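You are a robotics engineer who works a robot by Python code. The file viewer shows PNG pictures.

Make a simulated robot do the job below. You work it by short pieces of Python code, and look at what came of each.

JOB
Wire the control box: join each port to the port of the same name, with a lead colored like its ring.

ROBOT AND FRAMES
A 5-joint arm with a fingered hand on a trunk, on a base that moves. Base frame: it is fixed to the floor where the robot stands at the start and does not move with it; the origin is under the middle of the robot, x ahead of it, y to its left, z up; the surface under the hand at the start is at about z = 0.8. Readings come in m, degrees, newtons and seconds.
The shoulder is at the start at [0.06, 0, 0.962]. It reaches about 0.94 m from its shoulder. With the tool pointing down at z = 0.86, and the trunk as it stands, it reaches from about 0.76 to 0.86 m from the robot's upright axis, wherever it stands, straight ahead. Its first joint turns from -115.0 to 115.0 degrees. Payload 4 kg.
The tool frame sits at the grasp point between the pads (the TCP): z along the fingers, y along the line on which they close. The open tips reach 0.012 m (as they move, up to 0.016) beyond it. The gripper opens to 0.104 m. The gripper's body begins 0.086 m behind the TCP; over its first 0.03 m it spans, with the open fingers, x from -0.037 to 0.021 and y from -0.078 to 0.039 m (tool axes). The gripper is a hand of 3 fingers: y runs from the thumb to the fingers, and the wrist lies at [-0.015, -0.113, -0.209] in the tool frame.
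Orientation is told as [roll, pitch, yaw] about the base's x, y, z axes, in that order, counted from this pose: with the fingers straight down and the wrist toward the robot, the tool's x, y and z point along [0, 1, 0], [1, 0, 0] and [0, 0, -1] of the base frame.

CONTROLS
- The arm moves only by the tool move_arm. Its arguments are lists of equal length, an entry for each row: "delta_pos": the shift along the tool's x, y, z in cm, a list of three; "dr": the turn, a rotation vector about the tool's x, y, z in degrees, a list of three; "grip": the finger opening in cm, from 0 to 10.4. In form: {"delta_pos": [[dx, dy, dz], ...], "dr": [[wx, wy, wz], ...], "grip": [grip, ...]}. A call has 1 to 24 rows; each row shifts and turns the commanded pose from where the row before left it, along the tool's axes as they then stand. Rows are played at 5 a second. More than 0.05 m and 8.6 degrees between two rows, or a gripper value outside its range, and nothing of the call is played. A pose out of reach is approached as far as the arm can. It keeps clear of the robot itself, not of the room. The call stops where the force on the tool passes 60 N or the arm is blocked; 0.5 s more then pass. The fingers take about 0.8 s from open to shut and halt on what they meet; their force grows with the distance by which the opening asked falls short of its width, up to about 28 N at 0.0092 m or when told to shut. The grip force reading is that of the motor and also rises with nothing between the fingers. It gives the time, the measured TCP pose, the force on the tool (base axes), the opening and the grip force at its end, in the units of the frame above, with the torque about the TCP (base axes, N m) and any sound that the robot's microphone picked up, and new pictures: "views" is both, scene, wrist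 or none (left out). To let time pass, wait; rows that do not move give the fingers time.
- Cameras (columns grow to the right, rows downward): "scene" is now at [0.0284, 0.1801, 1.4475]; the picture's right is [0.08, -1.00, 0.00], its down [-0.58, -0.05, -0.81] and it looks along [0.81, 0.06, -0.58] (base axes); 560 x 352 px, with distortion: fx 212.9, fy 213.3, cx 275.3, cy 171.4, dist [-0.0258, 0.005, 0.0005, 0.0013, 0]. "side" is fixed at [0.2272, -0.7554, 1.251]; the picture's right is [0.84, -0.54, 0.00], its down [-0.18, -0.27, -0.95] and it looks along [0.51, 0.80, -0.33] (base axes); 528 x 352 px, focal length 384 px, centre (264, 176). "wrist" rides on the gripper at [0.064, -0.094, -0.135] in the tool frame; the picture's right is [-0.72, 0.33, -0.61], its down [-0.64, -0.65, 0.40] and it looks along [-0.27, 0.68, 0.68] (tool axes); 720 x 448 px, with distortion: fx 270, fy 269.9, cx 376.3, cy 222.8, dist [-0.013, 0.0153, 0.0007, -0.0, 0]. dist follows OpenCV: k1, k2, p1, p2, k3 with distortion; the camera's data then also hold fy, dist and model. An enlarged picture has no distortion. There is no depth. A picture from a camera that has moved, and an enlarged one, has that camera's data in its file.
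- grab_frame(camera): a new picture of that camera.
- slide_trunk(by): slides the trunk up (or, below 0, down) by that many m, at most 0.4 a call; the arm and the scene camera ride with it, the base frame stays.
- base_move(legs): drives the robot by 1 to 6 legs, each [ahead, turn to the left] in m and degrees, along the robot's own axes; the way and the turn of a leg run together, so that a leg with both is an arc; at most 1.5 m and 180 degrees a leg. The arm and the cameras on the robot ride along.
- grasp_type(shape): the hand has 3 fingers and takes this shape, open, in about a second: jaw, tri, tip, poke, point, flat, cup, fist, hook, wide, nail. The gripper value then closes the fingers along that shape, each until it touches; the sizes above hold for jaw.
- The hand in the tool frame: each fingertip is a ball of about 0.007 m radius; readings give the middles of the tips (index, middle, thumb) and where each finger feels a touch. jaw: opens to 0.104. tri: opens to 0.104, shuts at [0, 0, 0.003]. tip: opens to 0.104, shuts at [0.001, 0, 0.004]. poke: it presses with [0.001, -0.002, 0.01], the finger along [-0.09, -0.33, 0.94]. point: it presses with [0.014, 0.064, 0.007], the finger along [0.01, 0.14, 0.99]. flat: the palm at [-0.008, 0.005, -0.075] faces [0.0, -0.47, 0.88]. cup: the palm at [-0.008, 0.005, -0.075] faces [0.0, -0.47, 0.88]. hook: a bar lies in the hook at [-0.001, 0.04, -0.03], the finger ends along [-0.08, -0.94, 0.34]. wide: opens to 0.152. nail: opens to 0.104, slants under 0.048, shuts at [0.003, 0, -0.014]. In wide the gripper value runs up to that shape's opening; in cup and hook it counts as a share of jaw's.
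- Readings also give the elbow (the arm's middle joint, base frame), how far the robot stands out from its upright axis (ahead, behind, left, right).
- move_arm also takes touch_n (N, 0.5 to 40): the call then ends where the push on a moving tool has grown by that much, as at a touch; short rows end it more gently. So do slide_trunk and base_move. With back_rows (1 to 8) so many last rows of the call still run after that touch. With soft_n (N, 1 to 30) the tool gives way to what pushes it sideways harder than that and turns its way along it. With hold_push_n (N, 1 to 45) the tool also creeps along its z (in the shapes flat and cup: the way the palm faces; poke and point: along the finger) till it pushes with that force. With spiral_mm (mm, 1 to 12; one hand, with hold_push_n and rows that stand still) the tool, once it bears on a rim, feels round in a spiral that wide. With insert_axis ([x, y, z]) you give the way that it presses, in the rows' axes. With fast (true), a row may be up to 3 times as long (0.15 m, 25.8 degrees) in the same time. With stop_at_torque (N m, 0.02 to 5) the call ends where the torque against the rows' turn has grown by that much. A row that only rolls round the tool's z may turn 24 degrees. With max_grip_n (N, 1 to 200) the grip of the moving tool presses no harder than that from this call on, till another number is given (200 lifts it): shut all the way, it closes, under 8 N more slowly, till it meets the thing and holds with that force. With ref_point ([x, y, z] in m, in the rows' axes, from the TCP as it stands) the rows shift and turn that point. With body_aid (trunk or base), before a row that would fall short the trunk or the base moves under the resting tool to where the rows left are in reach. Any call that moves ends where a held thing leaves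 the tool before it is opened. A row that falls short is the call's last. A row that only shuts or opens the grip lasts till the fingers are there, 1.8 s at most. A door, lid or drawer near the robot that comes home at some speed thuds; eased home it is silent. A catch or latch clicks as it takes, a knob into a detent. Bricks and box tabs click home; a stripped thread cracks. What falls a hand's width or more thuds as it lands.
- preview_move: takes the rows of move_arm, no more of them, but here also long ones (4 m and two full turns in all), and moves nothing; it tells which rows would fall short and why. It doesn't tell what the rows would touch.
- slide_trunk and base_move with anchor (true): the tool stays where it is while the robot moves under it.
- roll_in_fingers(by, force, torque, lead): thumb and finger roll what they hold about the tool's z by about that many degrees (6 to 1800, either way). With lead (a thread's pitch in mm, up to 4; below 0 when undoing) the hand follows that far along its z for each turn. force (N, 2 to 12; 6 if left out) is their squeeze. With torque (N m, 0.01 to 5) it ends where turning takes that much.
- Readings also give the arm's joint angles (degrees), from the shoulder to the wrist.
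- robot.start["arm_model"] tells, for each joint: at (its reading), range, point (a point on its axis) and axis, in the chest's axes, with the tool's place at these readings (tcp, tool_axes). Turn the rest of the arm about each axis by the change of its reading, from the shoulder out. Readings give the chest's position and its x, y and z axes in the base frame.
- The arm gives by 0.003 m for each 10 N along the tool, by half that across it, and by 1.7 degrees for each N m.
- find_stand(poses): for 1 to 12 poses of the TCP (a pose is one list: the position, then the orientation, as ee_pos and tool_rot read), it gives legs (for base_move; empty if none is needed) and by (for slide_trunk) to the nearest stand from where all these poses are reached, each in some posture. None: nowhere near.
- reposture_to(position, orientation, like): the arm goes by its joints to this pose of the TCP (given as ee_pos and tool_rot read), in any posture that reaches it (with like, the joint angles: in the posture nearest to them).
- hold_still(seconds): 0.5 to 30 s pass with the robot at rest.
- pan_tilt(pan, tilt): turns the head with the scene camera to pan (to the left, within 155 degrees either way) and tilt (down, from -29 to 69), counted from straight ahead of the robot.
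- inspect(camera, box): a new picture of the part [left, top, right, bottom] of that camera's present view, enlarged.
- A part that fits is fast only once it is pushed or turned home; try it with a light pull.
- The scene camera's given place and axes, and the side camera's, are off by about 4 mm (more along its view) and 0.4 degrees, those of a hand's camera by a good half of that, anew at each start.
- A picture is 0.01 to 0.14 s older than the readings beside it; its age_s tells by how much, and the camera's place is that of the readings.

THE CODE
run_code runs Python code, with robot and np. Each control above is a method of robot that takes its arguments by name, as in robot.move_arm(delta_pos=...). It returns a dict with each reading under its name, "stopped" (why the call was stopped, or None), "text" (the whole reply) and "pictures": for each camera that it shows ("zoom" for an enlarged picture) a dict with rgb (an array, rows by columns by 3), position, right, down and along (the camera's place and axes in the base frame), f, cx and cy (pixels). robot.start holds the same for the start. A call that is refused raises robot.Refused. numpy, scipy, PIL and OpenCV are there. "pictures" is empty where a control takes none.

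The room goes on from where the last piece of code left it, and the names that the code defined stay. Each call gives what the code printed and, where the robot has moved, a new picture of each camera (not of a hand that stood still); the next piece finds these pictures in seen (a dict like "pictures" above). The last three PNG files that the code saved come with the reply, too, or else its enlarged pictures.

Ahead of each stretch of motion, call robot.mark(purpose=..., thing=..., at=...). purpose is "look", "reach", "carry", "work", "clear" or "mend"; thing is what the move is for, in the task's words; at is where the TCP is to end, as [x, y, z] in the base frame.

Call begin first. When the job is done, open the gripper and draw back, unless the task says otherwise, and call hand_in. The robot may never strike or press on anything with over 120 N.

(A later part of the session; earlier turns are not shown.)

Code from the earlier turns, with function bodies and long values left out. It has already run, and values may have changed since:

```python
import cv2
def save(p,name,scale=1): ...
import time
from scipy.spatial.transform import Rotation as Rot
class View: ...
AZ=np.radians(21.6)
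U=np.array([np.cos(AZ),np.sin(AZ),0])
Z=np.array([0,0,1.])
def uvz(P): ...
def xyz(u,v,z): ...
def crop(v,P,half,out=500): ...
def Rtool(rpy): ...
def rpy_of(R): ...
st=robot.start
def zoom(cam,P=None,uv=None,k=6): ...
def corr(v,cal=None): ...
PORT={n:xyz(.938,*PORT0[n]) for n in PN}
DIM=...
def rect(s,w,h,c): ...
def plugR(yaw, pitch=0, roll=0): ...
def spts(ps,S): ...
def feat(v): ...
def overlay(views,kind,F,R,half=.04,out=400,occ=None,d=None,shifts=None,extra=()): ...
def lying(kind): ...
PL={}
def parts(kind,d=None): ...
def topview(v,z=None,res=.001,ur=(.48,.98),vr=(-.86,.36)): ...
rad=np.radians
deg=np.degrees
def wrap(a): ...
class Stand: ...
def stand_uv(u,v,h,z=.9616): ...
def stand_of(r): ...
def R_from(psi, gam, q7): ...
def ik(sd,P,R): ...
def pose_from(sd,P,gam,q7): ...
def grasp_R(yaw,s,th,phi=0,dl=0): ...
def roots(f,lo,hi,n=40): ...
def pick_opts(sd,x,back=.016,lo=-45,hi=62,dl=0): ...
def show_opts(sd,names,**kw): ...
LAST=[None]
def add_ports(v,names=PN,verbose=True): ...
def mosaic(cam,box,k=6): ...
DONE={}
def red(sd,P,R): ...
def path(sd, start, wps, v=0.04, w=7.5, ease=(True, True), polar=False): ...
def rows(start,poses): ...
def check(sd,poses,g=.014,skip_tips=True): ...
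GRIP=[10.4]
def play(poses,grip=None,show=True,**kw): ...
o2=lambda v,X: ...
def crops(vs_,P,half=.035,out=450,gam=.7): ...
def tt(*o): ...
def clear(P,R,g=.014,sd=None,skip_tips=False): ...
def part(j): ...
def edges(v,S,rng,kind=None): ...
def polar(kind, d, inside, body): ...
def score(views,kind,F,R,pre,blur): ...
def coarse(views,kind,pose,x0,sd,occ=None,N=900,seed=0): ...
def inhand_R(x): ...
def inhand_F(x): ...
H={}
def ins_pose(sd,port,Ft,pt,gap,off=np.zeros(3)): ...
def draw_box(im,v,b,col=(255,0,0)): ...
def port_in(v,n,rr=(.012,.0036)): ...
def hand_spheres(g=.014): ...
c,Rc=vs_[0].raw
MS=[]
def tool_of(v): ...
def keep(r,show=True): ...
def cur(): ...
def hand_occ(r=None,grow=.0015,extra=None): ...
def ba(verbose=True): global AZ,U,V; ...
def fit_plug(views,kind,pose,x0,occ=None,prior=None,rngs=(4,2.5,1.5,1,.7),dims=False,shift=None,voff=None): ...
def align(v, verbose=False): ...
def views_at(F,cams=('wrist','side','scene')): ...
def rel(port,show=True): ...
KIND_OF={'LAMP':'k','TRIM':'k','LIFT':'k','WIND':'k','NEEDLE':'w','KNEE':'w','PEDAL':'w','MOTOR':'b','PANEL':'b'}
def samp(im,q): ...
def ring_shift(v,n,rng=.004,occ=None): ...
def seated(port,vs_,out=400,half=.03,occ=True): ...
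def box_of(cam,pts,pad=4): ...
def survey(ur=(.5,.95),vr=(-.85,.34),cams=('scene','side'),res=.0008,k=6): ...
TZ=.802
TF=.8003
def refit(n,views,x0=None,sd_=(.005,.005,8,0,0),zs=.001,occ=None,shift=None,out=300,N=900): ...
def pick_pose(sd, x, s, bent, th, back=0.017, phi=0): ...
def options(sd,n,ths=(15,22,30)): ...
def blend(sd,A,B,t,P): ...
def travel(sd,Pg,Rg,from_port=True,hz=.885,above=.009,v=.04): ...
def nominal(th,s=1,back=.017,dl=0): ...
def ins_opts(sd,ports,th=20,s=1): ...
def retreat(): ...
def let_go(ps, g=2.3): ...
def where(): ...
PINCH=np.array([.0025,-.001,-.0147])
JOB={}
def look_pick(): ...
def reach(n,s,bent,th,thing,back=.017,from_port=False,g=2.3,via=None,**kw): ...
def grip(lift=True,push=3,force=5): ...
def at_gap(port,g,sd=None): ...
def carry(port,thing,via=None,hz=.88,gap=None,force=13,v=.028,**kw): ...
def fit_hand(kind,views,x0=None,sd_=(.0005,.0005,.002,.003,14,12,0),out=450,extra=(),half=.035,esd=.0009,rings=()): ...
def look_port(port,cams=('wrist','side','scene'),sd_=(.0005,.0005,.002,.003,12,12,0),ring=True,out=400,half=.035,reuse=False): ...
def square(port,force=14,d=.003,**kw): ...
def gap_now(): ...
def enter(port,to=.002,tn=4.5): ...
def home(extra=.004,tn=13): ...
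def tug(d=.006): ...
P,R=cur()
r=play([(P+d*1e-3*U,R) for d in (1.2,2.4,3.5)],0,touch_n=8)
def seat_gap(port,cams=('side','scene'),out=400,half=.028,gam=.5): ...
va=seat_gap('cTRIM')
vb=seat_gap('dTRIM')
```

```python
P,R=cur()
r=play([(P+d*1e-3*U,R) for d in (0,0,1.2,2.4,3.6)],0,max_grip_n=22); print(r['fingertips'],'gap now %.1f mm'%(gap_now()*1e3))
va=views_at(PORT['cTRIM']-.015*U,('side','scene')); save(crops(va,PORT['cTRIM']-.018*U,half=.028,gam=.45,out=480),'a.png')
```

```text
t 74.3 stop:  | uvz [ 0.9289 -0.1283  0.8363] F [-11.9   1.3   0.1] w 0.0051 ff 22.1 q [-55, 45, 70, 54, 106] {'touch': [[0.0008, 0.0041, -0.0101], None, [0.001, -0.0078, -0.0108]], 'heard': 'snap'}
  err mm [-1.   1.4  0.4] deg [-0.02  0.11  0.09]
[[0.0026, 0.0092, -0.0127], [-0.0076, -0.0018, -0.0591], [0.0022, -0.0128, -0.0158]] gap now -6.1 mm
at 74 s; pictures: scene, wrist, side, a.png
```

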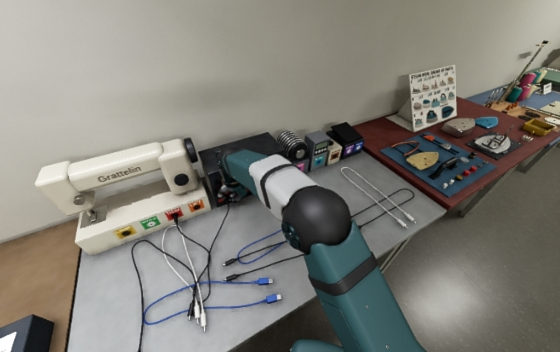

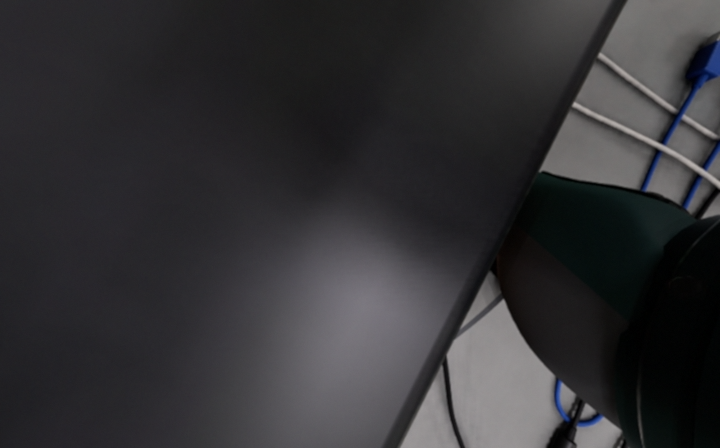

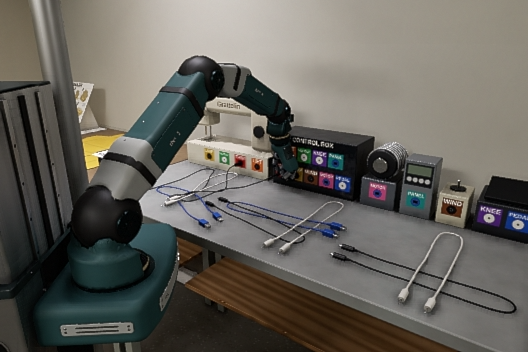

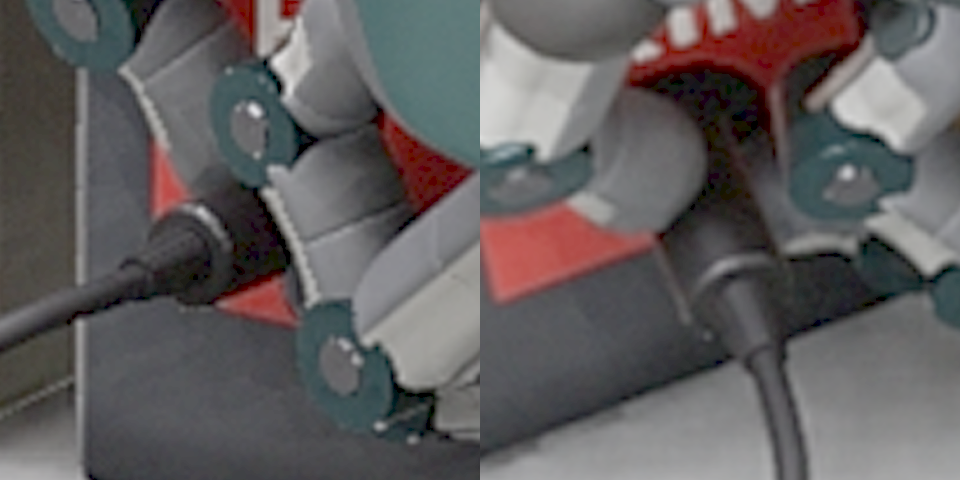

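```python
def tug(d=.009,g=3):
    port=JOB['port']; P,R=cur(); robot.mark(purpose='work',thing='light pull on the plug in the %s port'%port[1:],at=(P-d*U).round(3).tolist())
    r=play([(P-x*U,R) for x in np.linspace(0,d,6)[1:]],0,max_grip_n=g,show=False); print('pull %.1f N'%(np.array(r['force'])@U),'ff',r['finger_force'],r['stopped'],r.get('heard'),'moved %.1f'%((P-cur()[0])@U*1e3))
    DONE[port]=JOB['n']
    return seated(port,views_at(PORT[port]-.015*U,('side','scene')),out=300)
im=tug(.008)
SV,ims=survey((.5,.95),(-.52,.3),res=.0009); save(np.hstack(ims),'b.png'); save(im,'a.png')
```

```text
pull 1.6 N ff 3.0 None None moved 1.9
at 76 s; pictures: scene, wrist, side, b.png, a.png
```

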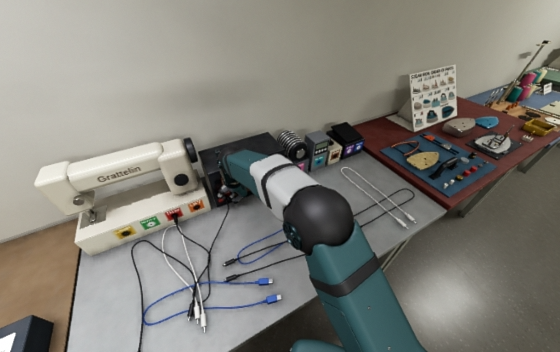

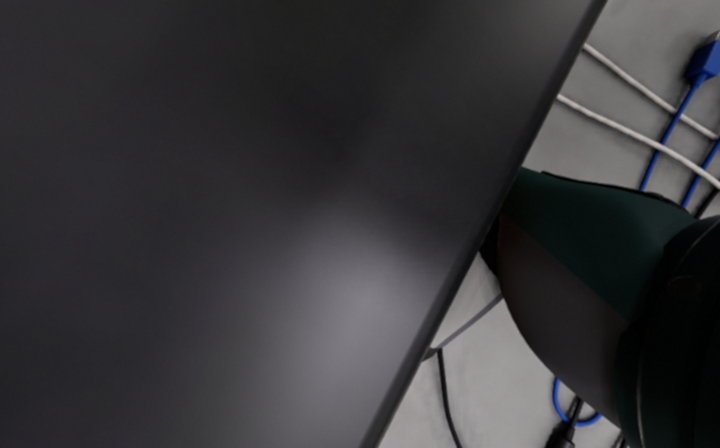

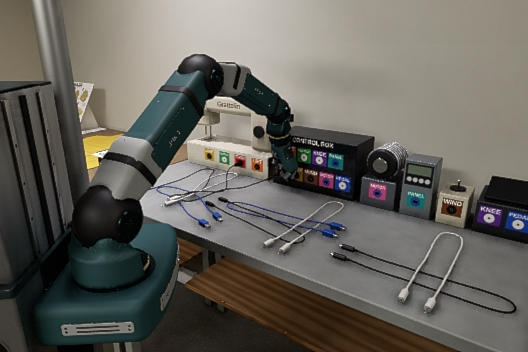

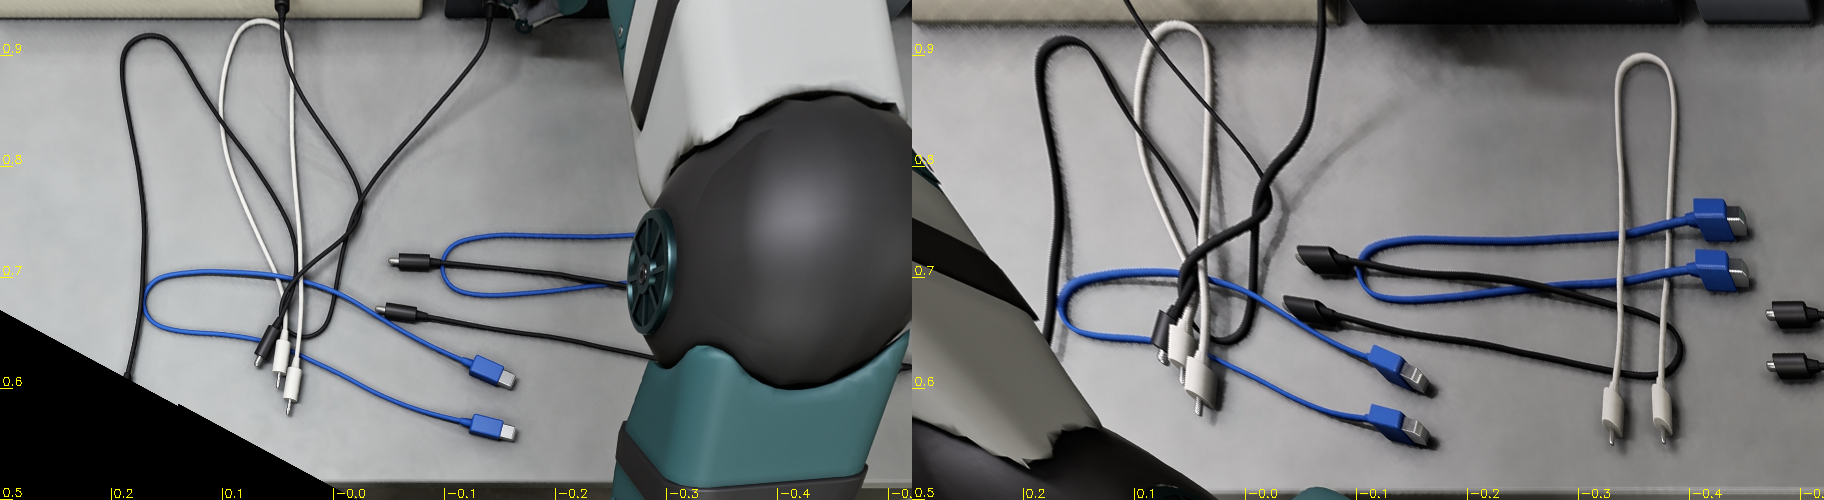

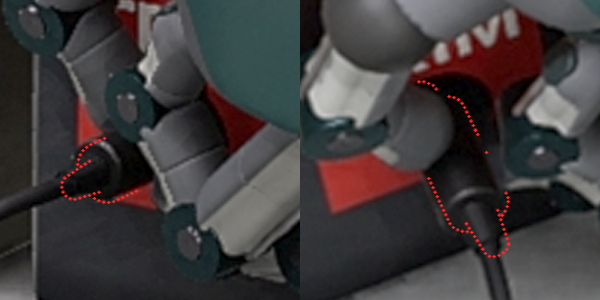

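```python
im1=refit('k3a',SV,sd_=(.004,.004,6,.001,2),zs=.001); im2=refit('k3b',SV,sd_=(.004,.004,6,.001,2),zs=.001)
def footprint(im,Pg,Rg,ur,vr,res,g=.023,hmax=.016):
    Hs=hand_spheres(g); C=uvz(Pg+Hs[:,:3]@Rg.T)
    for c,r_ in zip(C,Hs[:,3]):
        h=c[2]-r_-TF
        if h<hmax: cv2.circle(im,(int((vr[1]-c[1])/res),int((ur[1]-c[0])/res)),int(r_/res),(255,0,0) if h<.005 else (255,160,0) if h<.011 else (255,255,0),1)
    return im
sd=stand_of(LAST[0]); ur,vr,res=(.58,.77),(-.18,.01),.0003
ims=[]
for n in('k3a','k3b'):
    options(sd,n); ims.append(footprint(topview(SV[0],TZ+.003,res,ur,vr),*pick_pose(sd,PL[n],1,1,24,.018,0)[:2],ur,vr,res))
save(np.hstack(ims),'a.png')
```

```text
k3a [ 0.6712 -0.0463 82.23    0.8019  1.5907] [('scene', 178, 0.67), ('side', 128, 0.7)] moved [ 1.7 -4.5]
k3b [ 0.7149 -0.0582 88.8039  0.802   0.6151] [('scene', 160, 0.53), ('side', 132, 0.73)] moved [ 1.5 -4.8]
k3a s+1 bent+1 [th15 dl6 mg7 r0.31] [th22 dl-2 mg4 r0.29] [th30 dl-10 mg2 r0.28]
k3b s+1 bent+1 [th15 dl-4 mg14 r0.35] [th22 dl-12 mg12 r0.33] [th30 dl-19 mg9 r0.32]
at 76 s; pictures: a.png
```

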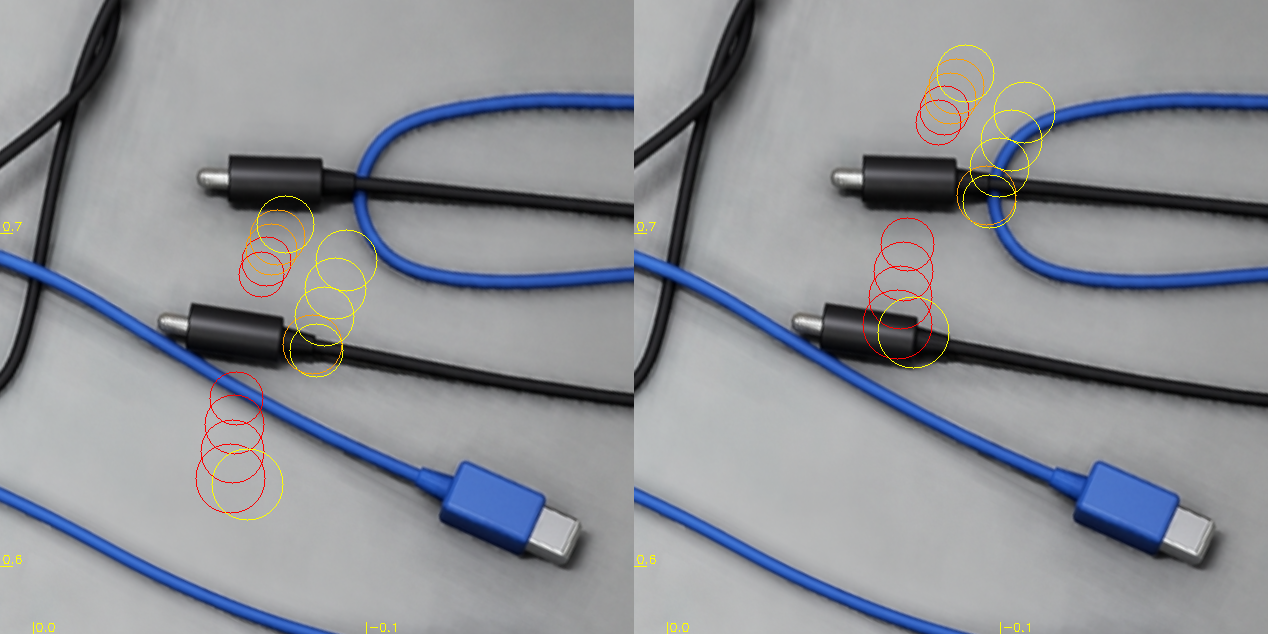

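```python
def reach(n,s,bent,th,thing,back=.017,phi=0,from_port=False,g=2.3,via=None,above=.009,**kw):
    sd=stand_of(LAST[0]); JOB.update(n=n,mode=(s,bent,th,back,phi)); Pg,Rg,dl=pick_pose(sd,PL[n],*JOB['mode'])
    P,R=cur(); w=retreat() if from_port else []; A=w[-1] if w else (P,R); top=(Pg+.04*Z,Rg)
    if via is None:
        m=(A[0]+top[0])/2; m[2]=max(m[2],.88); via=[blend(sd,A,top,.5,m)] if np.linalg.norm(A[0]-top[0])>.15 else []
    ps=path(sd,(P,R),w+via+[top,(Pg+above*Z,Rg)],**kw); mg,cl=check(sd,ps,g*.01)
    assert mg>1 and cl>-.003
    robot.mark(purpose='reach',thing=thing,at=Pg.round(3).tolist())
    r=let_go(ps,g) if from_port else play(ps,g)
    return look_pick()
def grip(lift=True,push=3,force=5,shift=0,g=None):
    sd=stand_of(LAST[0]); n=JOB['n']; P,R=cur(); Pg,Rg,dl=pick_pose(sd,PL[n],*JOB['mode']); y=Rg[:,1]*[1,1,0]; y/=np.linalg.norm(y)
    hs=(6,3.5,1.5,0,-1.5,-3,-4.5) if not shift else (7,5.5,4.5,3,1.5,0,-1.5,-3,-4.5)
    ps=[(Pg+h*1e-3*Z+y*shift*min(1,(i+1)/4),Rg) for i,h in enumerate(hs)]
    r=play(ps,g,show=False,touch_n=2.5); P,R=cur(); print('down:',(r['stopped'] or 'no touch')[:20],'tips z',(P+np.array(r['fingertips'])@R.T)[[0,2],2].round(4),'off',(uvz(P-Pg)*1e3).round(1),r.get('touch'))
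    if lift is None: return look_pick()
    return shut(lift,push,force)
def shut(lift=True,push=3,force=5):
    n=JOB['n']; P,R=cur()
    r=keep(robot.move_arm(delta_pos=[[0,0,0]],dr=[[0,0,0]],grip=[0],max_grip_n=force,hold_push_n=push,insert_axis=(R.T@-Z).round(4).tolist())); GRIP[0]=0
    if lift:
        P,R=cur(); r=play([(P+h*1e-3*Z,R) for h in (5,11,16)],0,show=False); print('lift: w',r['gripper_width'],'ff',r['finger_force'],r['stopped'],r['fingertips'])
    s,bent,th,back=JOB['mode'][:4]; H['x']=np.r_[0,0,0,back,th if s>0 else 180-th,0,0]
    P,R=cur(); vw=corr(zoom('wrist',P+R@PINCH+.005*plugR(PL[n][2])[:,0],k=5))
    return fit_hand(n[0],[vw],sd_=(.0005,.0005,.002,.003,12,15,0),out=400)
save(reach('k3a',1,1,25,'second black lead, nearer plug (for LAMP)',back=.018,phi=6,from_port=True,g=2.1,above=.011),'a.png')
```

```text
rows 16 min margin 6 min r 0.30 clear (0.0103, 'cbox', 'thumb4') at row 0 end q [-67.  10. 141.  -9.  42.]
t 80.5 stop:  | uvz [ 0.6652 -0.0571  0.8025] F [ 0.5  0.2 -0.4] w 0.0216 ff 0.0 q [-67, 10, 142, -10, 42] {}
  err mm [-4.2  3.1 -2.9] deg [ 0.01 -0.14  0.2 ]
k3a [ 0.6695 -0.0434 82.0102  0.802   0.3658] [('wrist', 138, 0.74)] moved [-1.6  2.9]
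to go mm [ 2.5 -0.2 -8.1] dl -8 turn 0.2
at 80 s; pictures: scene, wrist, side, a.png
```

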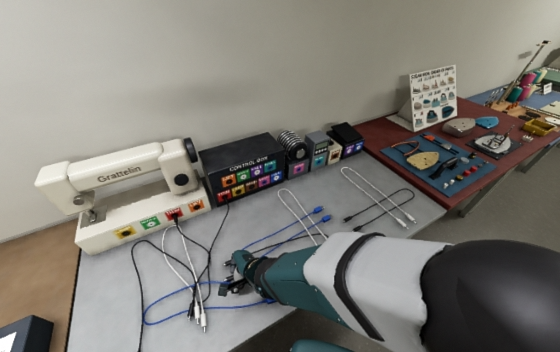

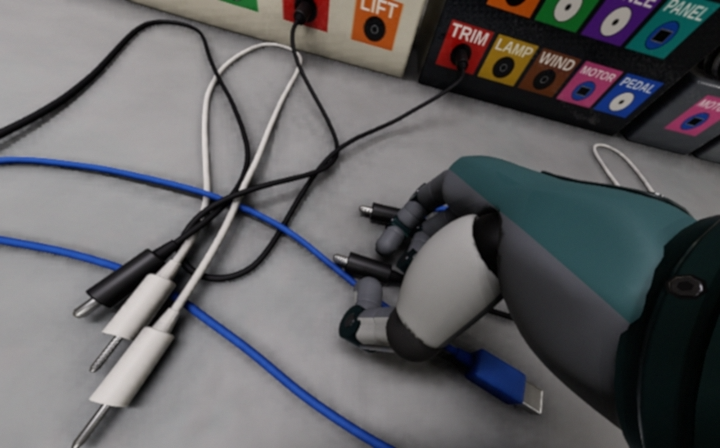

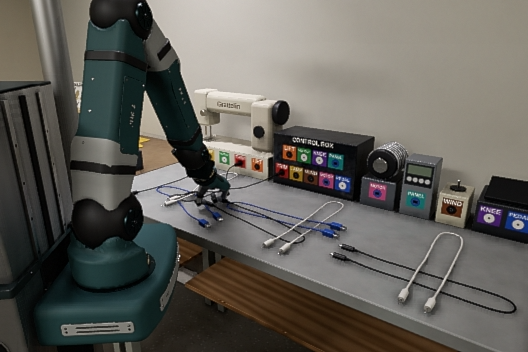

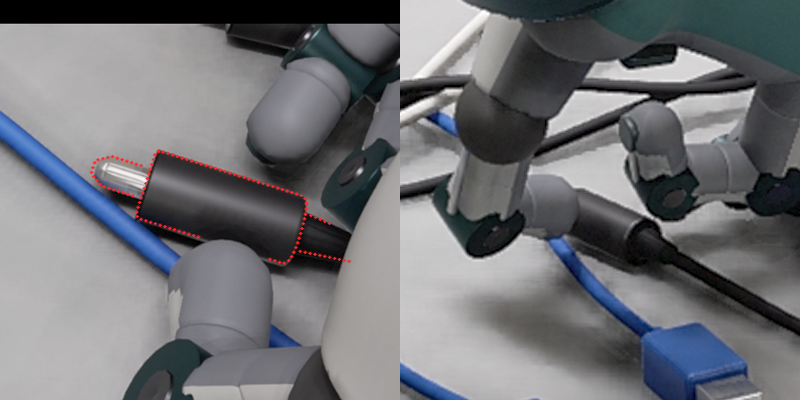

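```python
import re,ast
def pv(d):
    r=robot.preview_move(delta_pos=[d],dr=[[0,0,0]],grip=[GRIP[0]]); key=[k for k in r if k.startswith('fingertips at')]
    return np.array(r[key[0]] if key else ast.literal_eval(re.search(r'frame\): (\[\[.*\]\])',r['text']).group(1))),r
a,r0=pv([0,0,0]); print(r0['text'],[k for k in r0]); b,r1=pv([300,0,0]); print(r1['text']); c,_=pv([0,300,0])
X=(b-a).mean(0)/3; Y=(c-a).mean(0)/3; print(np.linalg.norm(X),np.linalg.norm(Y))
Rc=np.array([X,Y,np.cross(X,Y)]).T; P,R=cur(); Pc=(a-np.array(LAST[0]['fingertips'])@Rc.T).mean(0)
print('cmd-meas mm',uvz(Pc-P)*1e3,uvz(Pc-np.array(LAST[0]['ee_pos']))*1e3,'rot',uvz(deg(Rot.from_matrix(Rc@R.T).as_rotvec())),'off',ik(stand_of(LAST[0]),Pc,Rc)['off'],ik(stand_of(LAST[0]),P,R)['off'])
save(np.zeros((2,2,3),np.uint8),'a.png')
```

```text
every row is in reach
fingertips at the last pose, as now bent (base frame): [[0.661, 0.192, 0.815], [0.644, 0.166, 0.843], [0.625, 0.187, 0.821]] ['stopped', 'text', 'every row is in reach', 'fingertips at the last pose, as now bent (base frame)', 'pictures']
Traceback (most recent call last):
  File "code62", line 6, in <module>
    a,r0=pv([0,0,0]); print(r0['text'],[k for k in r0]); b,r1=pv([300,0,0]); print(r1['text']); c,_=pv([0,300,0])
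                                                              ~~^^^^^^^^^^^
  File "code62", line 4, in pv
    r=robot.preview_move(delta_pos=[d],dr=[[0,0,0]],grip=[GRIP[0]]); key=[k for k in r if k.startswith('fingertips at')]
Refused: 300 is not a number from -150 to 150
at 80 s; pictures: scene, wrist, side
```

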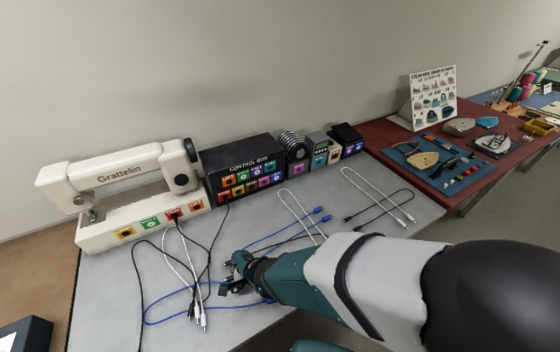

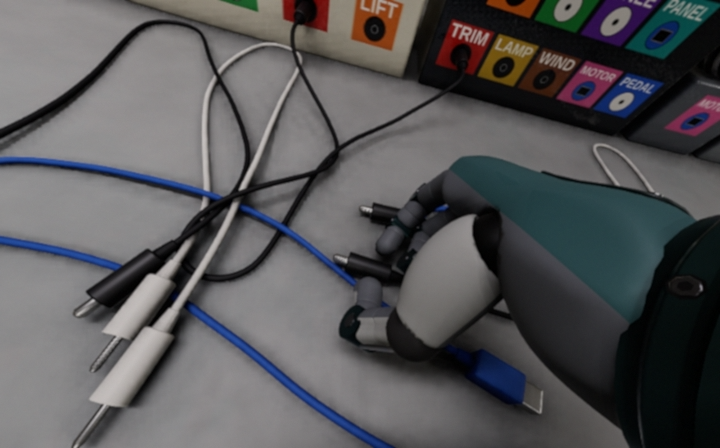

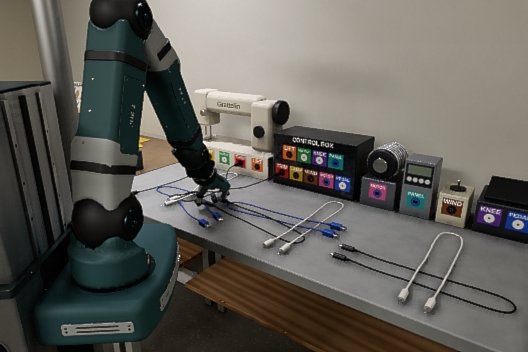

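```python
t0=time.time(); b,r1=pv([100,0,0]); print(r1['text'],time.time()-t0); c,_=pv([0,100,0])
X=(b-a).mean(0); Y=(c-a).mean(0); print(np.linalg.norm(X),np.linalg.norm(Y))
Rc=np.array([X,Y,np.cross(X,Y)]).T; P,R=cur(); Pc=(a-np.array(LAST[0]['fingertips'])@Rc.T).mean(0)
print('cmd-meas mm',uvz(Pc-P)*1e3,uvz(Pc-np.array(LAST[0]['ee_pos']))*1e3,'rot',uvz(deg(Rot.from_matrix(Rc@R.T).as_rotvec())),'off',ik(stand_of(LAST[0]),Pc,Rc)['off'],ik(stand_of(LAST[0]),P,R)['off'])
save(np.zeros((2,2,3),np.uint8),'a.png')
```

```text
would fall short: row 1 (row 1: the arm can't take that pose from this posture; short by 0.977 m and 1.0 degrees; no clear posture reaches the last pose from here; with body_aid the robot looks for a place from which the rows are in reach)
fingertips at the last pose, as now bent (base frame): [[0.62, 1.096, 1.239], [0.603, 1.07, 1.267], [0.584, 1.092, 1.245]] 0.5958349704742432
0.999637823302909 0.9998794371767471
cmd-meas mm [ 2.3729 -2.8017  1.7088] [ 1.7916 -0.5982  0.6259] rot [0.2696 0.0526 0.0227] off 0.361324956652784 -0.3726861287197059
at 80 s; pictures: scene, wrist, side
```

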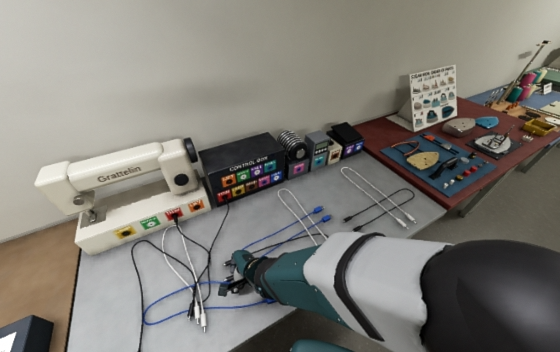

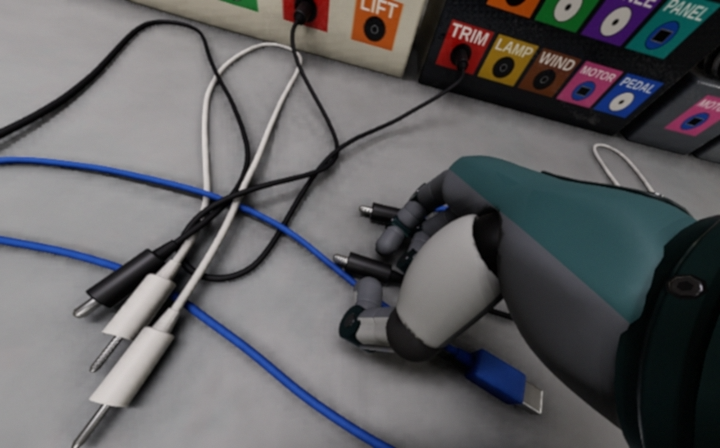

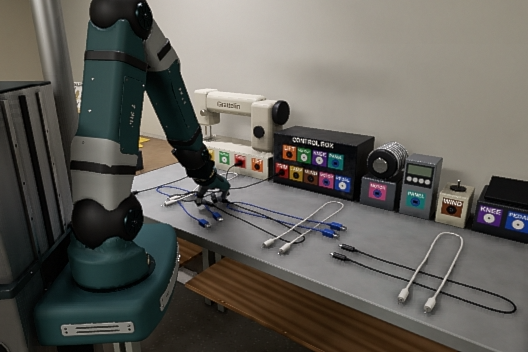

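```python
MOUNT_t=np.array([64.34,-94.05,-135.1])*1e-3; MOUNT_R=Rot.from_rotvec(rad([-38.84,47.96,134.38])).as_matrix()
CH=[]; DS=[]
def keep(r,show=True):
    v=View(robot.grab_frame(camera='wrist')['pictures']['wrist'],'wrist'); Pw,Rw=tool_of(v); P,R=np.array(r['ee_pos']),Rtool(r['tool_rot'])
    MS.append(np.r_[(v.c-P)@R*1e3,deg(Rot.from_matrix(R.T@v.R).as_rotvec()),uvz(Pw-P)*1e3])
    a,b,c=[pv(d)[0] for d in ([0,0,0],[100,0,0],[0,100,0])]; X=(b-a).mean(0); Y=(c-a).mean(0); Rc=Rot.from_matrix(np.array([X,Y,np.cross(X,Y)]).T).as_matrix()
    Pc=(a-np.array(r['fingertips'])@Rc.T).mean(0); Pm=(P+Pw)/2
    r['Pc'],r['Rc']=Pc,Rc; r['R']=Rot.from_matrix([R,Rw]).mean().as_matrix(); r['free']=np.linalg.norm(r['force'])<2.2 and np.linalg.norm(Pm-Pc)<.0035
    r['P']=(Pm+Pc)/2 if r['free'] else Pm
    if r['free']: DS.append(np.r_[uvz(P-Pc),uvz(Pw-Pc)]*1e3)
    ch=np.r_[r['chest position'],deg(np.arctan2(r['chest axes'][0][1],r['chest axes'][0][0]))]
    if CH and (np.linalg.norm(ch[:2]-np.mean(CH,0)[:2])>.009 or abs(wrap(ch[3]-CH[-1][3]))>1): CH.clear()
    CH.append(ch); LAST[0]=r
    if show: print('t',r['time'],'stop:',(r['stopped'] or '')[:70],'| uvz',uvz(r['P']).round(4),'F',uvz(r['force']).round(1),'w',r['gripper_width'],'ff',r['finger_force'],'q',[round(r['joint angles'][i]) for i in(0,1,3,5,6)], {k:v for k,v in r.items() if k not in st and k not in('P','R','Pc','Rc','free') and not k.startswith(('joints allow','stopped in'))})
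    return r
def stand_of(r=None):
    c=np.array(CH); z=c[:,2]; return Stand(c[:,:2].mean(0),c[:,3].mean(),z[np.abs(z-z[-1])<.005].mean())
def cmd(): return LAST[0]['Pc'].copy(),LAST[0]['Rc'].copy()
def play(poses,grip=None,show=True,rel=True,**kw):
    # rel: keep the small gap between commanded and believed place (for fine corrections)
    n=len(poses); g=np.full(n,GRIP[0]) if grip is None else (np.full(n,grip) if np.isscalar(grip) else np.array(grip))
    o=(LAST[0]['Pc']-LAST[0]['P']) if rel and LAST[0]['free'] else np.zeros(3)
    parts_=np.array_split(np.arange(n),int(np.ceil(n/24)))
    for ix in parts_:
        dp,dr=rows(cmd(),[(poses[i][0]+o,poses[i][1]) for i in ix])
        r=robot.move_arm(delta_pos=dp,dr=dr,grip=[float(x) for x in g[ix]],**kw); GRIP[0]=float(g[ix][-1]); keep(r,show and (ix is parts_[-1] or r['stopped']))
        if r['stopped']: return r
    P,R=cur(); e=np.linalg.norm(P-poses[-1][0])
    if show and e>.0015: print('  err mm',(uvz(P-poses[-1][0])*1e3).round(1),'deg',deg(Rot.from_matrix(R@poses[-1][1].T).as_rotvec()).round(2))
    return r
_zoom=zoom
def zoom(cam,P=None,uv=None,k=6):
    v=_zoom(cam,P,uv,k)
    if cam=='wrist': Q,R=cur(); v.c=Q+R@MOUNT_t; v.R=R@MOUNT_R
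    return v
def push(ds,d=None,**kw):
    P,R=cmd(); return play([(P+x*(U if d is None else d),R) for x in ds],0,rel=False,**kw)
def home(extra=.0075,force=22):
    g=-(cmd()[0]+cur()[1]@H['F']+H['e']-PORT[JOB['port']])@U; n=int(np.ceil((g+extra)/.002))
    r=push(np.linspace(0,g+extra,n+1),max_grip_n=force); print('gap by the hand %.1f mm'%(gap_now()*1e3),r['fingertips']); return r
def tug(g=3):
    port=JOB['port']; P,R=cur(); d=(cmd()[0]-P)@U+.004; robot.mark(purpose='work',thing='light pull on the plug in the %s port'%port[1:],at=(P-.004*U).round(3).tolist())
    r=push(-np.linspace(0,d,6)[1:],max_grip_n=g,show=False); print('pull %.1f N'%(np.array(r['force'])@U),'ff',r['finger_force'],r['stopped'],r.get('heard'),'moved %.1f'%((P-cur()[0])@U*1e3))
    DONE[port]=JOB['n']
    return seated(port,views_at(PORT[port]-.015*U,('side','scene')),out=300)
CH.append(np.r_[xyz(.224,-.166,.9626),-50.6+deg(AZ)])
keep(LAST[0]); PL['k3a'][:2]=[.6712,-.046]; save(look_pick(),'a.png')
```

```text
t 80.5 stop:  | uvz [ 0.6665 -0.059   0.8036] F [ 0.5  0.2 -0.4] w 0.0216 ff 0.0 q [-67, 10, 142, -10, 42] {}
k3a [ 0.6717 -0.0458 81.4465  0.8021 -0.4077] [('wrist', 147, 0.74)] moved [0.5 0.2]
to go mm [ 3.2 -0.7 -9.2] dl -8 turn 0.3
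at 80 s; pictures: scene, wrist, side, a.png
```

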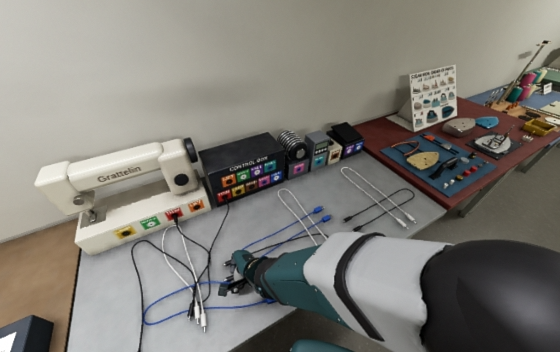

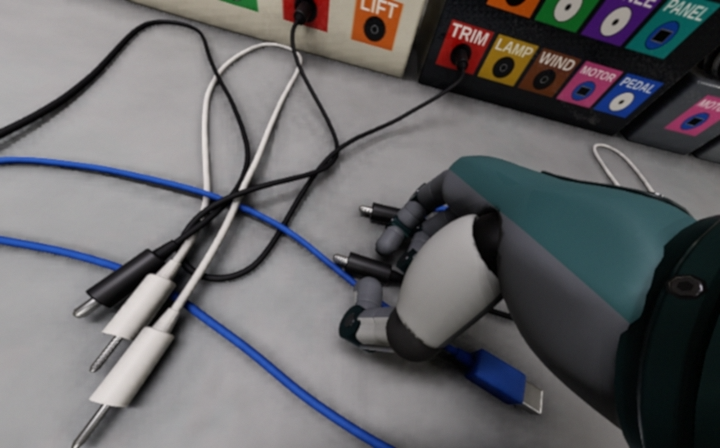

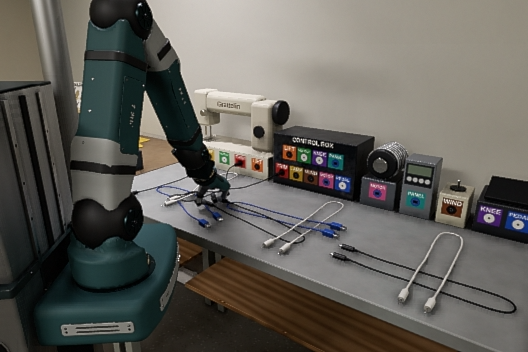

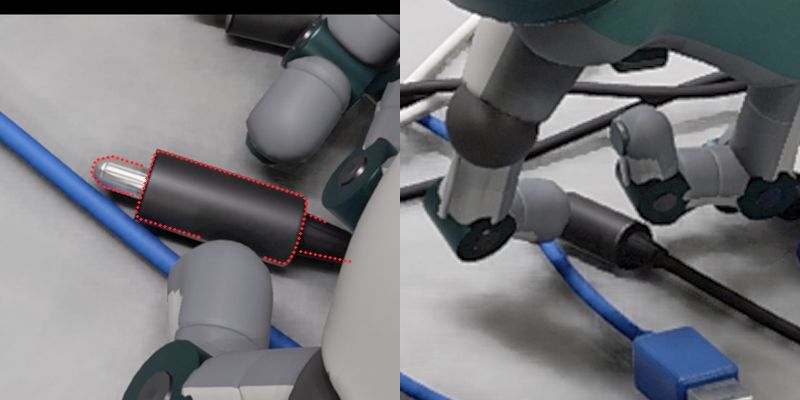

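```python
save(grip(lift=None,shift=.009,g=1.7),'a.png')
```

```text
down: stopped in row 8: th tips z [0.8079 0.811 ] off [ 9.9 -3.6  0.8] [[-0.0031, 0.0174, -0.008], None, None]
k3a [ 0.6727 -0.047  82.9972  0.802  -0.2601] [('wrist', 130, 0.38)] moved [ 1.  -1.2]
to go mm [-8.4  2.3 -0.8] dl -10 turn 0.5
at 83 s; pictures: scene, wrist, side, a.png
```

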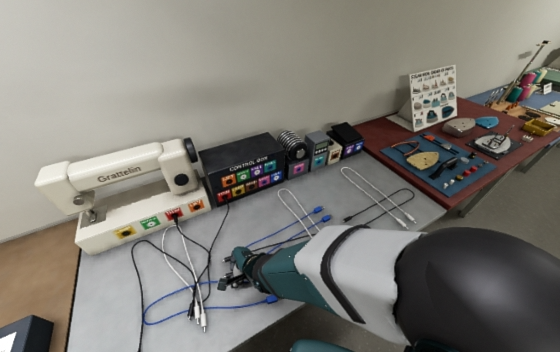

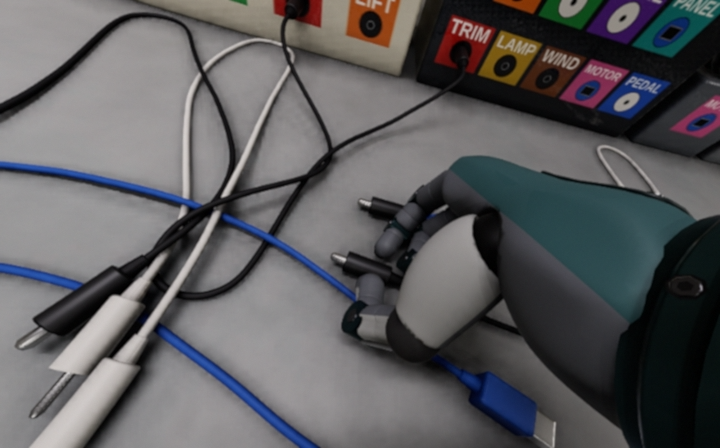

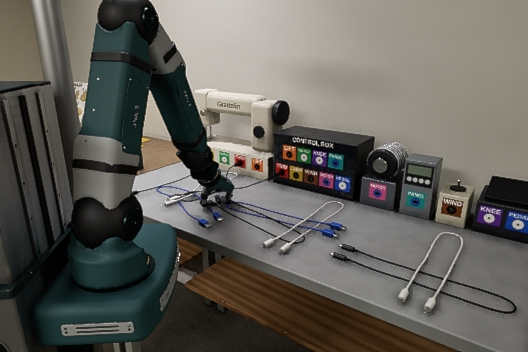

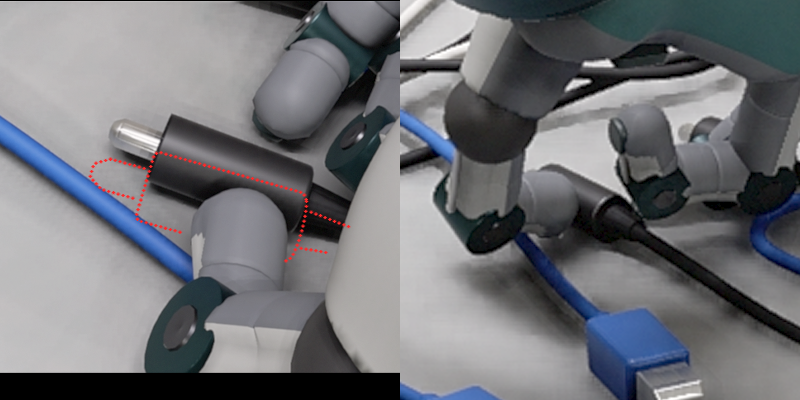

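```python
save(shut(),'a.png')
```

```text
t 84.4 stop:  | uvz [ 0.6794 -0.0616  0.7943] F [-0.2 -0.   3.4] w 0.0087 ff 4.8 q [-66, 13, 139, -11, 42] {'touch': [[0.0011, 0.0065, -0.0129], None, [0.0018, -0.0073, -0.0138]]}
lift: w 0.0075 ff 3.1 None [[0.002, 0.0101, -0.0133], [-0.0078, -0.0027, -0.0531], [0.0023, -0.0133, -0.0161]]
in hand: off [ 0.5 -0.5] back 19.2 th 21.2 dl -5.6 roll -0.0 [('wrist', 137, 0.8)] e [ 0. -0. -0.]
at 86 s; pictures: scene, wrist, side, a.png
```

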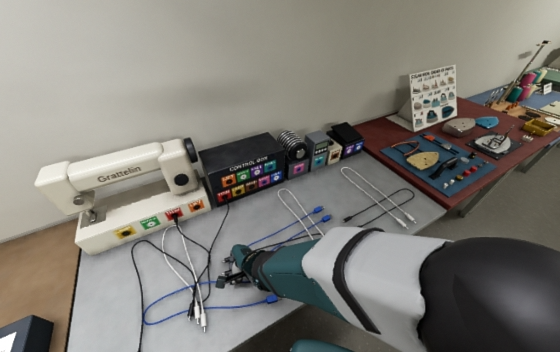

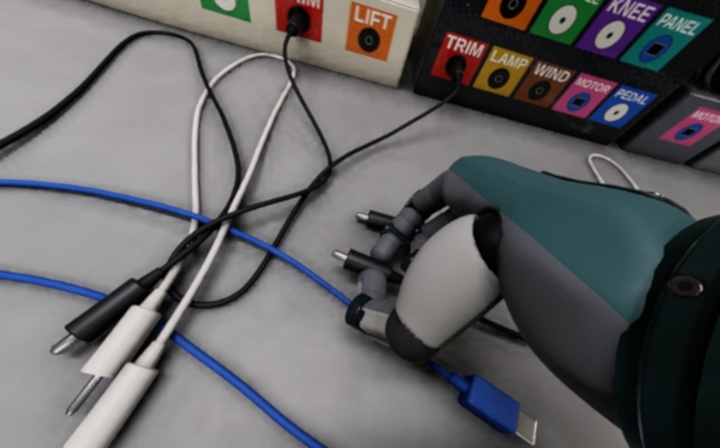

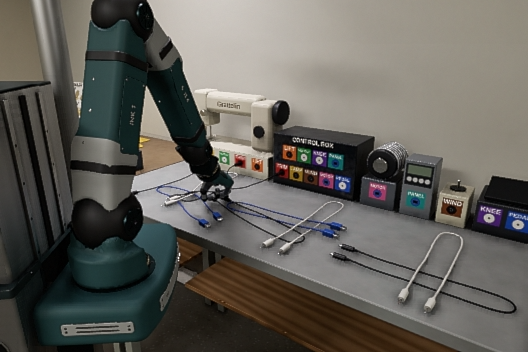

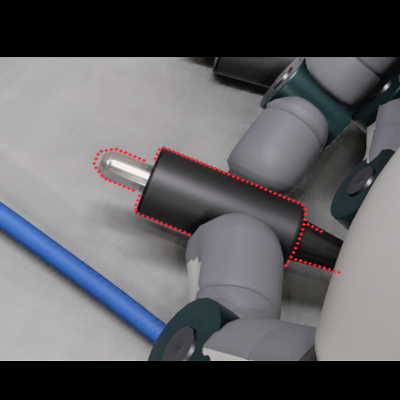

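```python
def firm(force=13):
    P,R=cur(); r=play([(P+.004*Z,R),(P+.008*Z,R)],0,max_grip_n=force,show=False); print('firm: w',r['gripper_width'],'ff',r['finger_force'],r['stopped'],r['fingertips'],'t',r['time'])
    P,R=cur(); vw=corr(zoom('wrist',P+R@H['F']-.01*R@H['B'][:,0],k=5)); return fit_hand(H['kind'],[vw],sd_=(.0005,.0005,.002,.002,8,10,0),out=400)
robot.mark(purpose='carry',thing='second black lead to the control box LAMP port',at=(PORT['cLAMP']-.04*U).round(3).tolist())
firm()
save(carry('cLAMP','second black lead to the control box LAMP port',hz=.885,gap=.025),'a.png')
```

```text
firm: w 0.0063 ff 5.6 None [[0.0042, 0.0094, -0.0131], [-0.0084, -0.002, -0.0585], [0.0032, -0.0139, -0.0148]] t 86.5
in hand: off [0.8 0.2] back 17.7 th 23.5 dl -3.5 roll -0.0 [('wrist', 131, 0.86)] e [ 0. -0. -0.]
seated: margin 58 (0.0131, 'cbox', 'thumb4')
rows 16 min margin 8 min r 0.31 clear (0.0259, 'table', 'middle6') at row 15 end q [-51.  36.  88.  40. 108.]
t 90.0 stop:  | uvz [ 0.8955 -0.1819  0.8328] F [ 0.3 -0.4 -0.2] w 0.0067 ff 5.7 q [-51, 36, 88, 40, 108] {'touch': [[0.0019, 0.0053, -0.0103], None, [0.0019, -0.0071, -0.0129]]}
ring off by mm [-0.3  0.1] quality 1.00; in hand: off [ 0.3 -2.7] back 18.0 th 23.2 dl -3.1 roll -0.0 [('wrist', 126, 0.84), ('side', 16, 0.69), ('scene', 45, 0.82)] e [-0.1 -0.1 -1.2]
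tip-port uvz mm [-16.7   0.4  -4.9] face gap 26.2 yaw -0.7 pitch 0.0
at 91 s; pictures: scene, wrist, side, a.png
```

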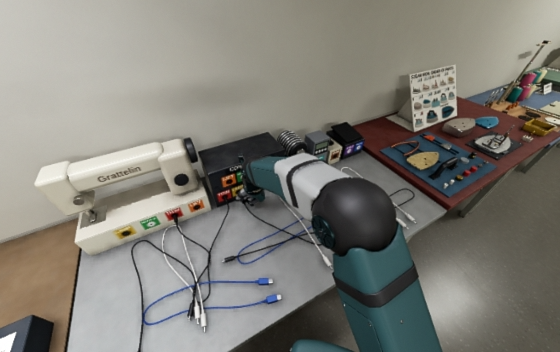

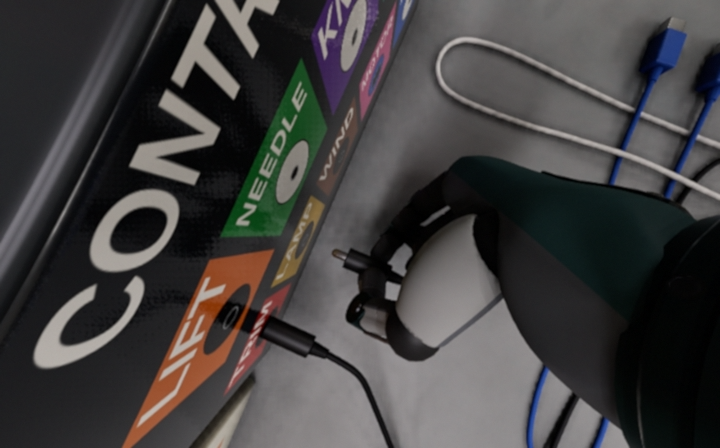

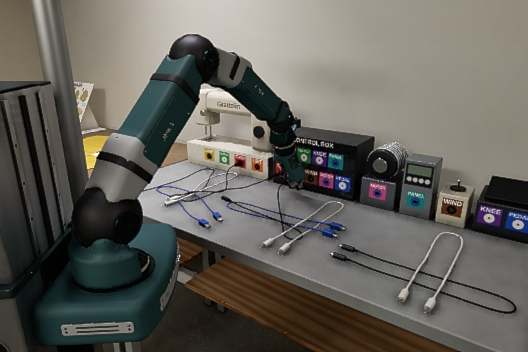

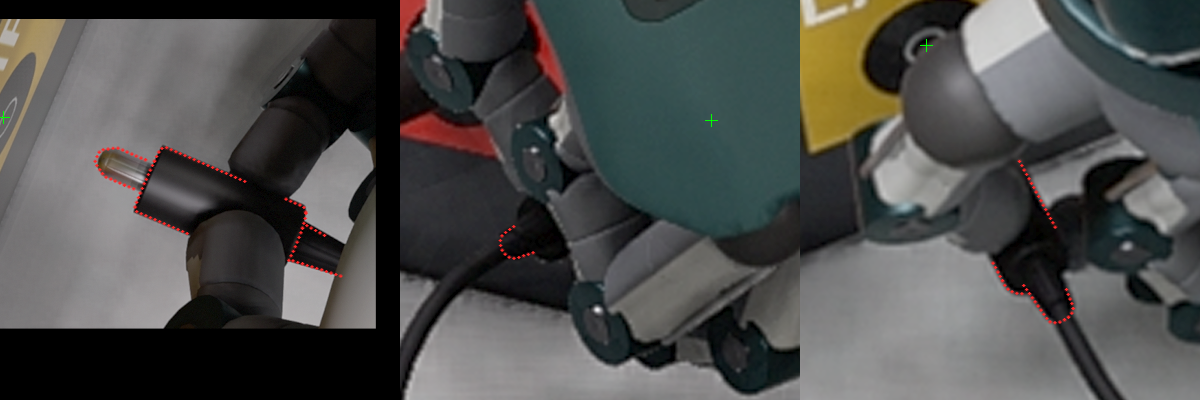

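```python
def enter(port,to=.002,tn=4.5,off=np.zeros(3)):
    sd=stand_of(); robot.mark(purpose='work',thing='push the plug into the %s %s port'%('control box' if port[0]=='c' else 'device',port[1:]),at=at_gap(port,0)[0].round(3).tolist())
    l=DIM[H['kind']][3]; g=lambda x:(lambda p:(p[0]+off,p[1]))(at_gap(port,x)); ps=[]
    if rel(port,False)>l+.005: ps=path(sd,cur(),[g(l+.004)],v=.005,w=4,ease=(False,False))
    ps+=[g(x) for x in [l+.002,l+.0008]+list(np.arange(l-.0006,to-1e-4,-.0016))]
    r=play(ps,0,touch_n=tn); print('gap by the hand %.1f mm'%(gap_now()*1e3),r['fingertips']); return r
def gap_now(): P,R=cur(); return -(P+R@H['F']+H['e']-PORT[JOB['port']])@U
def peek(port,cams=('wrist','side','scene'),out=400):
    P,R=cur(); vs=views_at(PORT[port]-.016*U,cams); oc=hand_occ(grow=.0005); F=P+R@H['F']
    return np.hstack([overlay([v],H['kind'],F+(0 if v.name=='wrist' else H['e']),R@H['B'],out=out,occ=oc,half=.03,extra=[PORT[port]]) for v in vs])
r=enter('cLAMP')
save(peek('cLAMP'),'a.png')
```

```text
t 93.2 stop: stopped in row 10: the force on the tool changed by as much as was ask | uvz [ 0.9158 -0.1828  0.8385] F [-0.8 -0.3  1. ] w 0.0059 ff 13.2 q [-50, 38, 82, 43, 107] {'touch': [[0.0023, 0.005, -0.0094], None, [0.0028, -0.007, -0.0108]]}
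gap by the hand 5.8 mm [[0.0031, 0.0103, -0.0137], [-0.0078, -0.0016, -0.0592], [0.0036, -0.0115, -0.0152]]
at 93 s; pictures: scene, wrist, side, a.png
```

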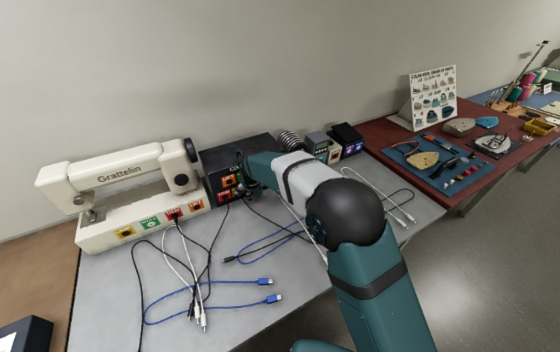

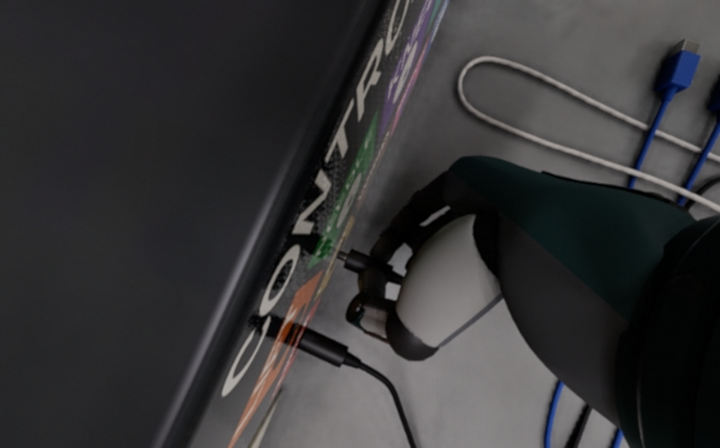

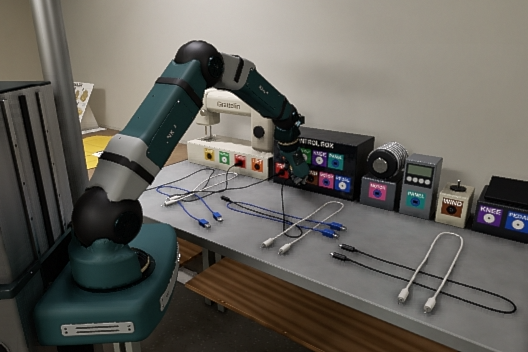

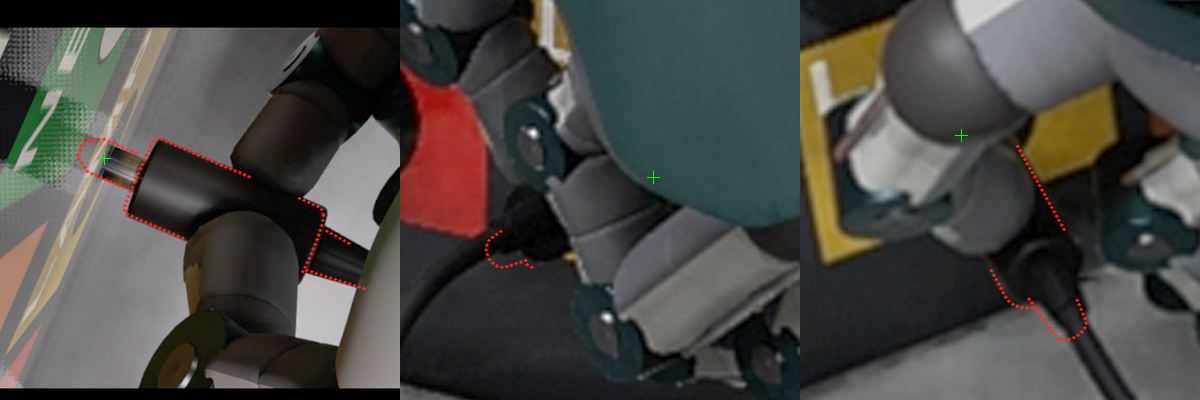

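```python
r=home()
if 'snap' in str(r.get('heard')): save(tug(),'a.png')
else: save(seated(JOB['port'],views_at(PORT[JOB['port']]-.015*U,('side','scene'))),'a.png')
```

```text
t 95.0 stop:  | uvz [ 0.9243 -0.1838  0.8376] F [-14.9  -0.8  -2.4] w 0.006 ff 22.3 q [-50, 40, 79, 44, 107] {'touch': [[0.0022, 0.006, -0.009], None, [0.0014, -0.0055, -0.0096]], 'heard': 'snap'}
  err mm [-4.8 -1.3 -0.8] deg [ 0.02  0.12 -0.27]
gap by the hand -2.7 mm [[0.0035, 0.0103, -0.0132], [-0.0078, -0.0016, -0.0592], [0.0008, -0.0111, -0.0155]]
pull 3.8 N ff 3.4 None None moved 3.0
at 96 s; pictures: scene, wrist, side, a.png
```

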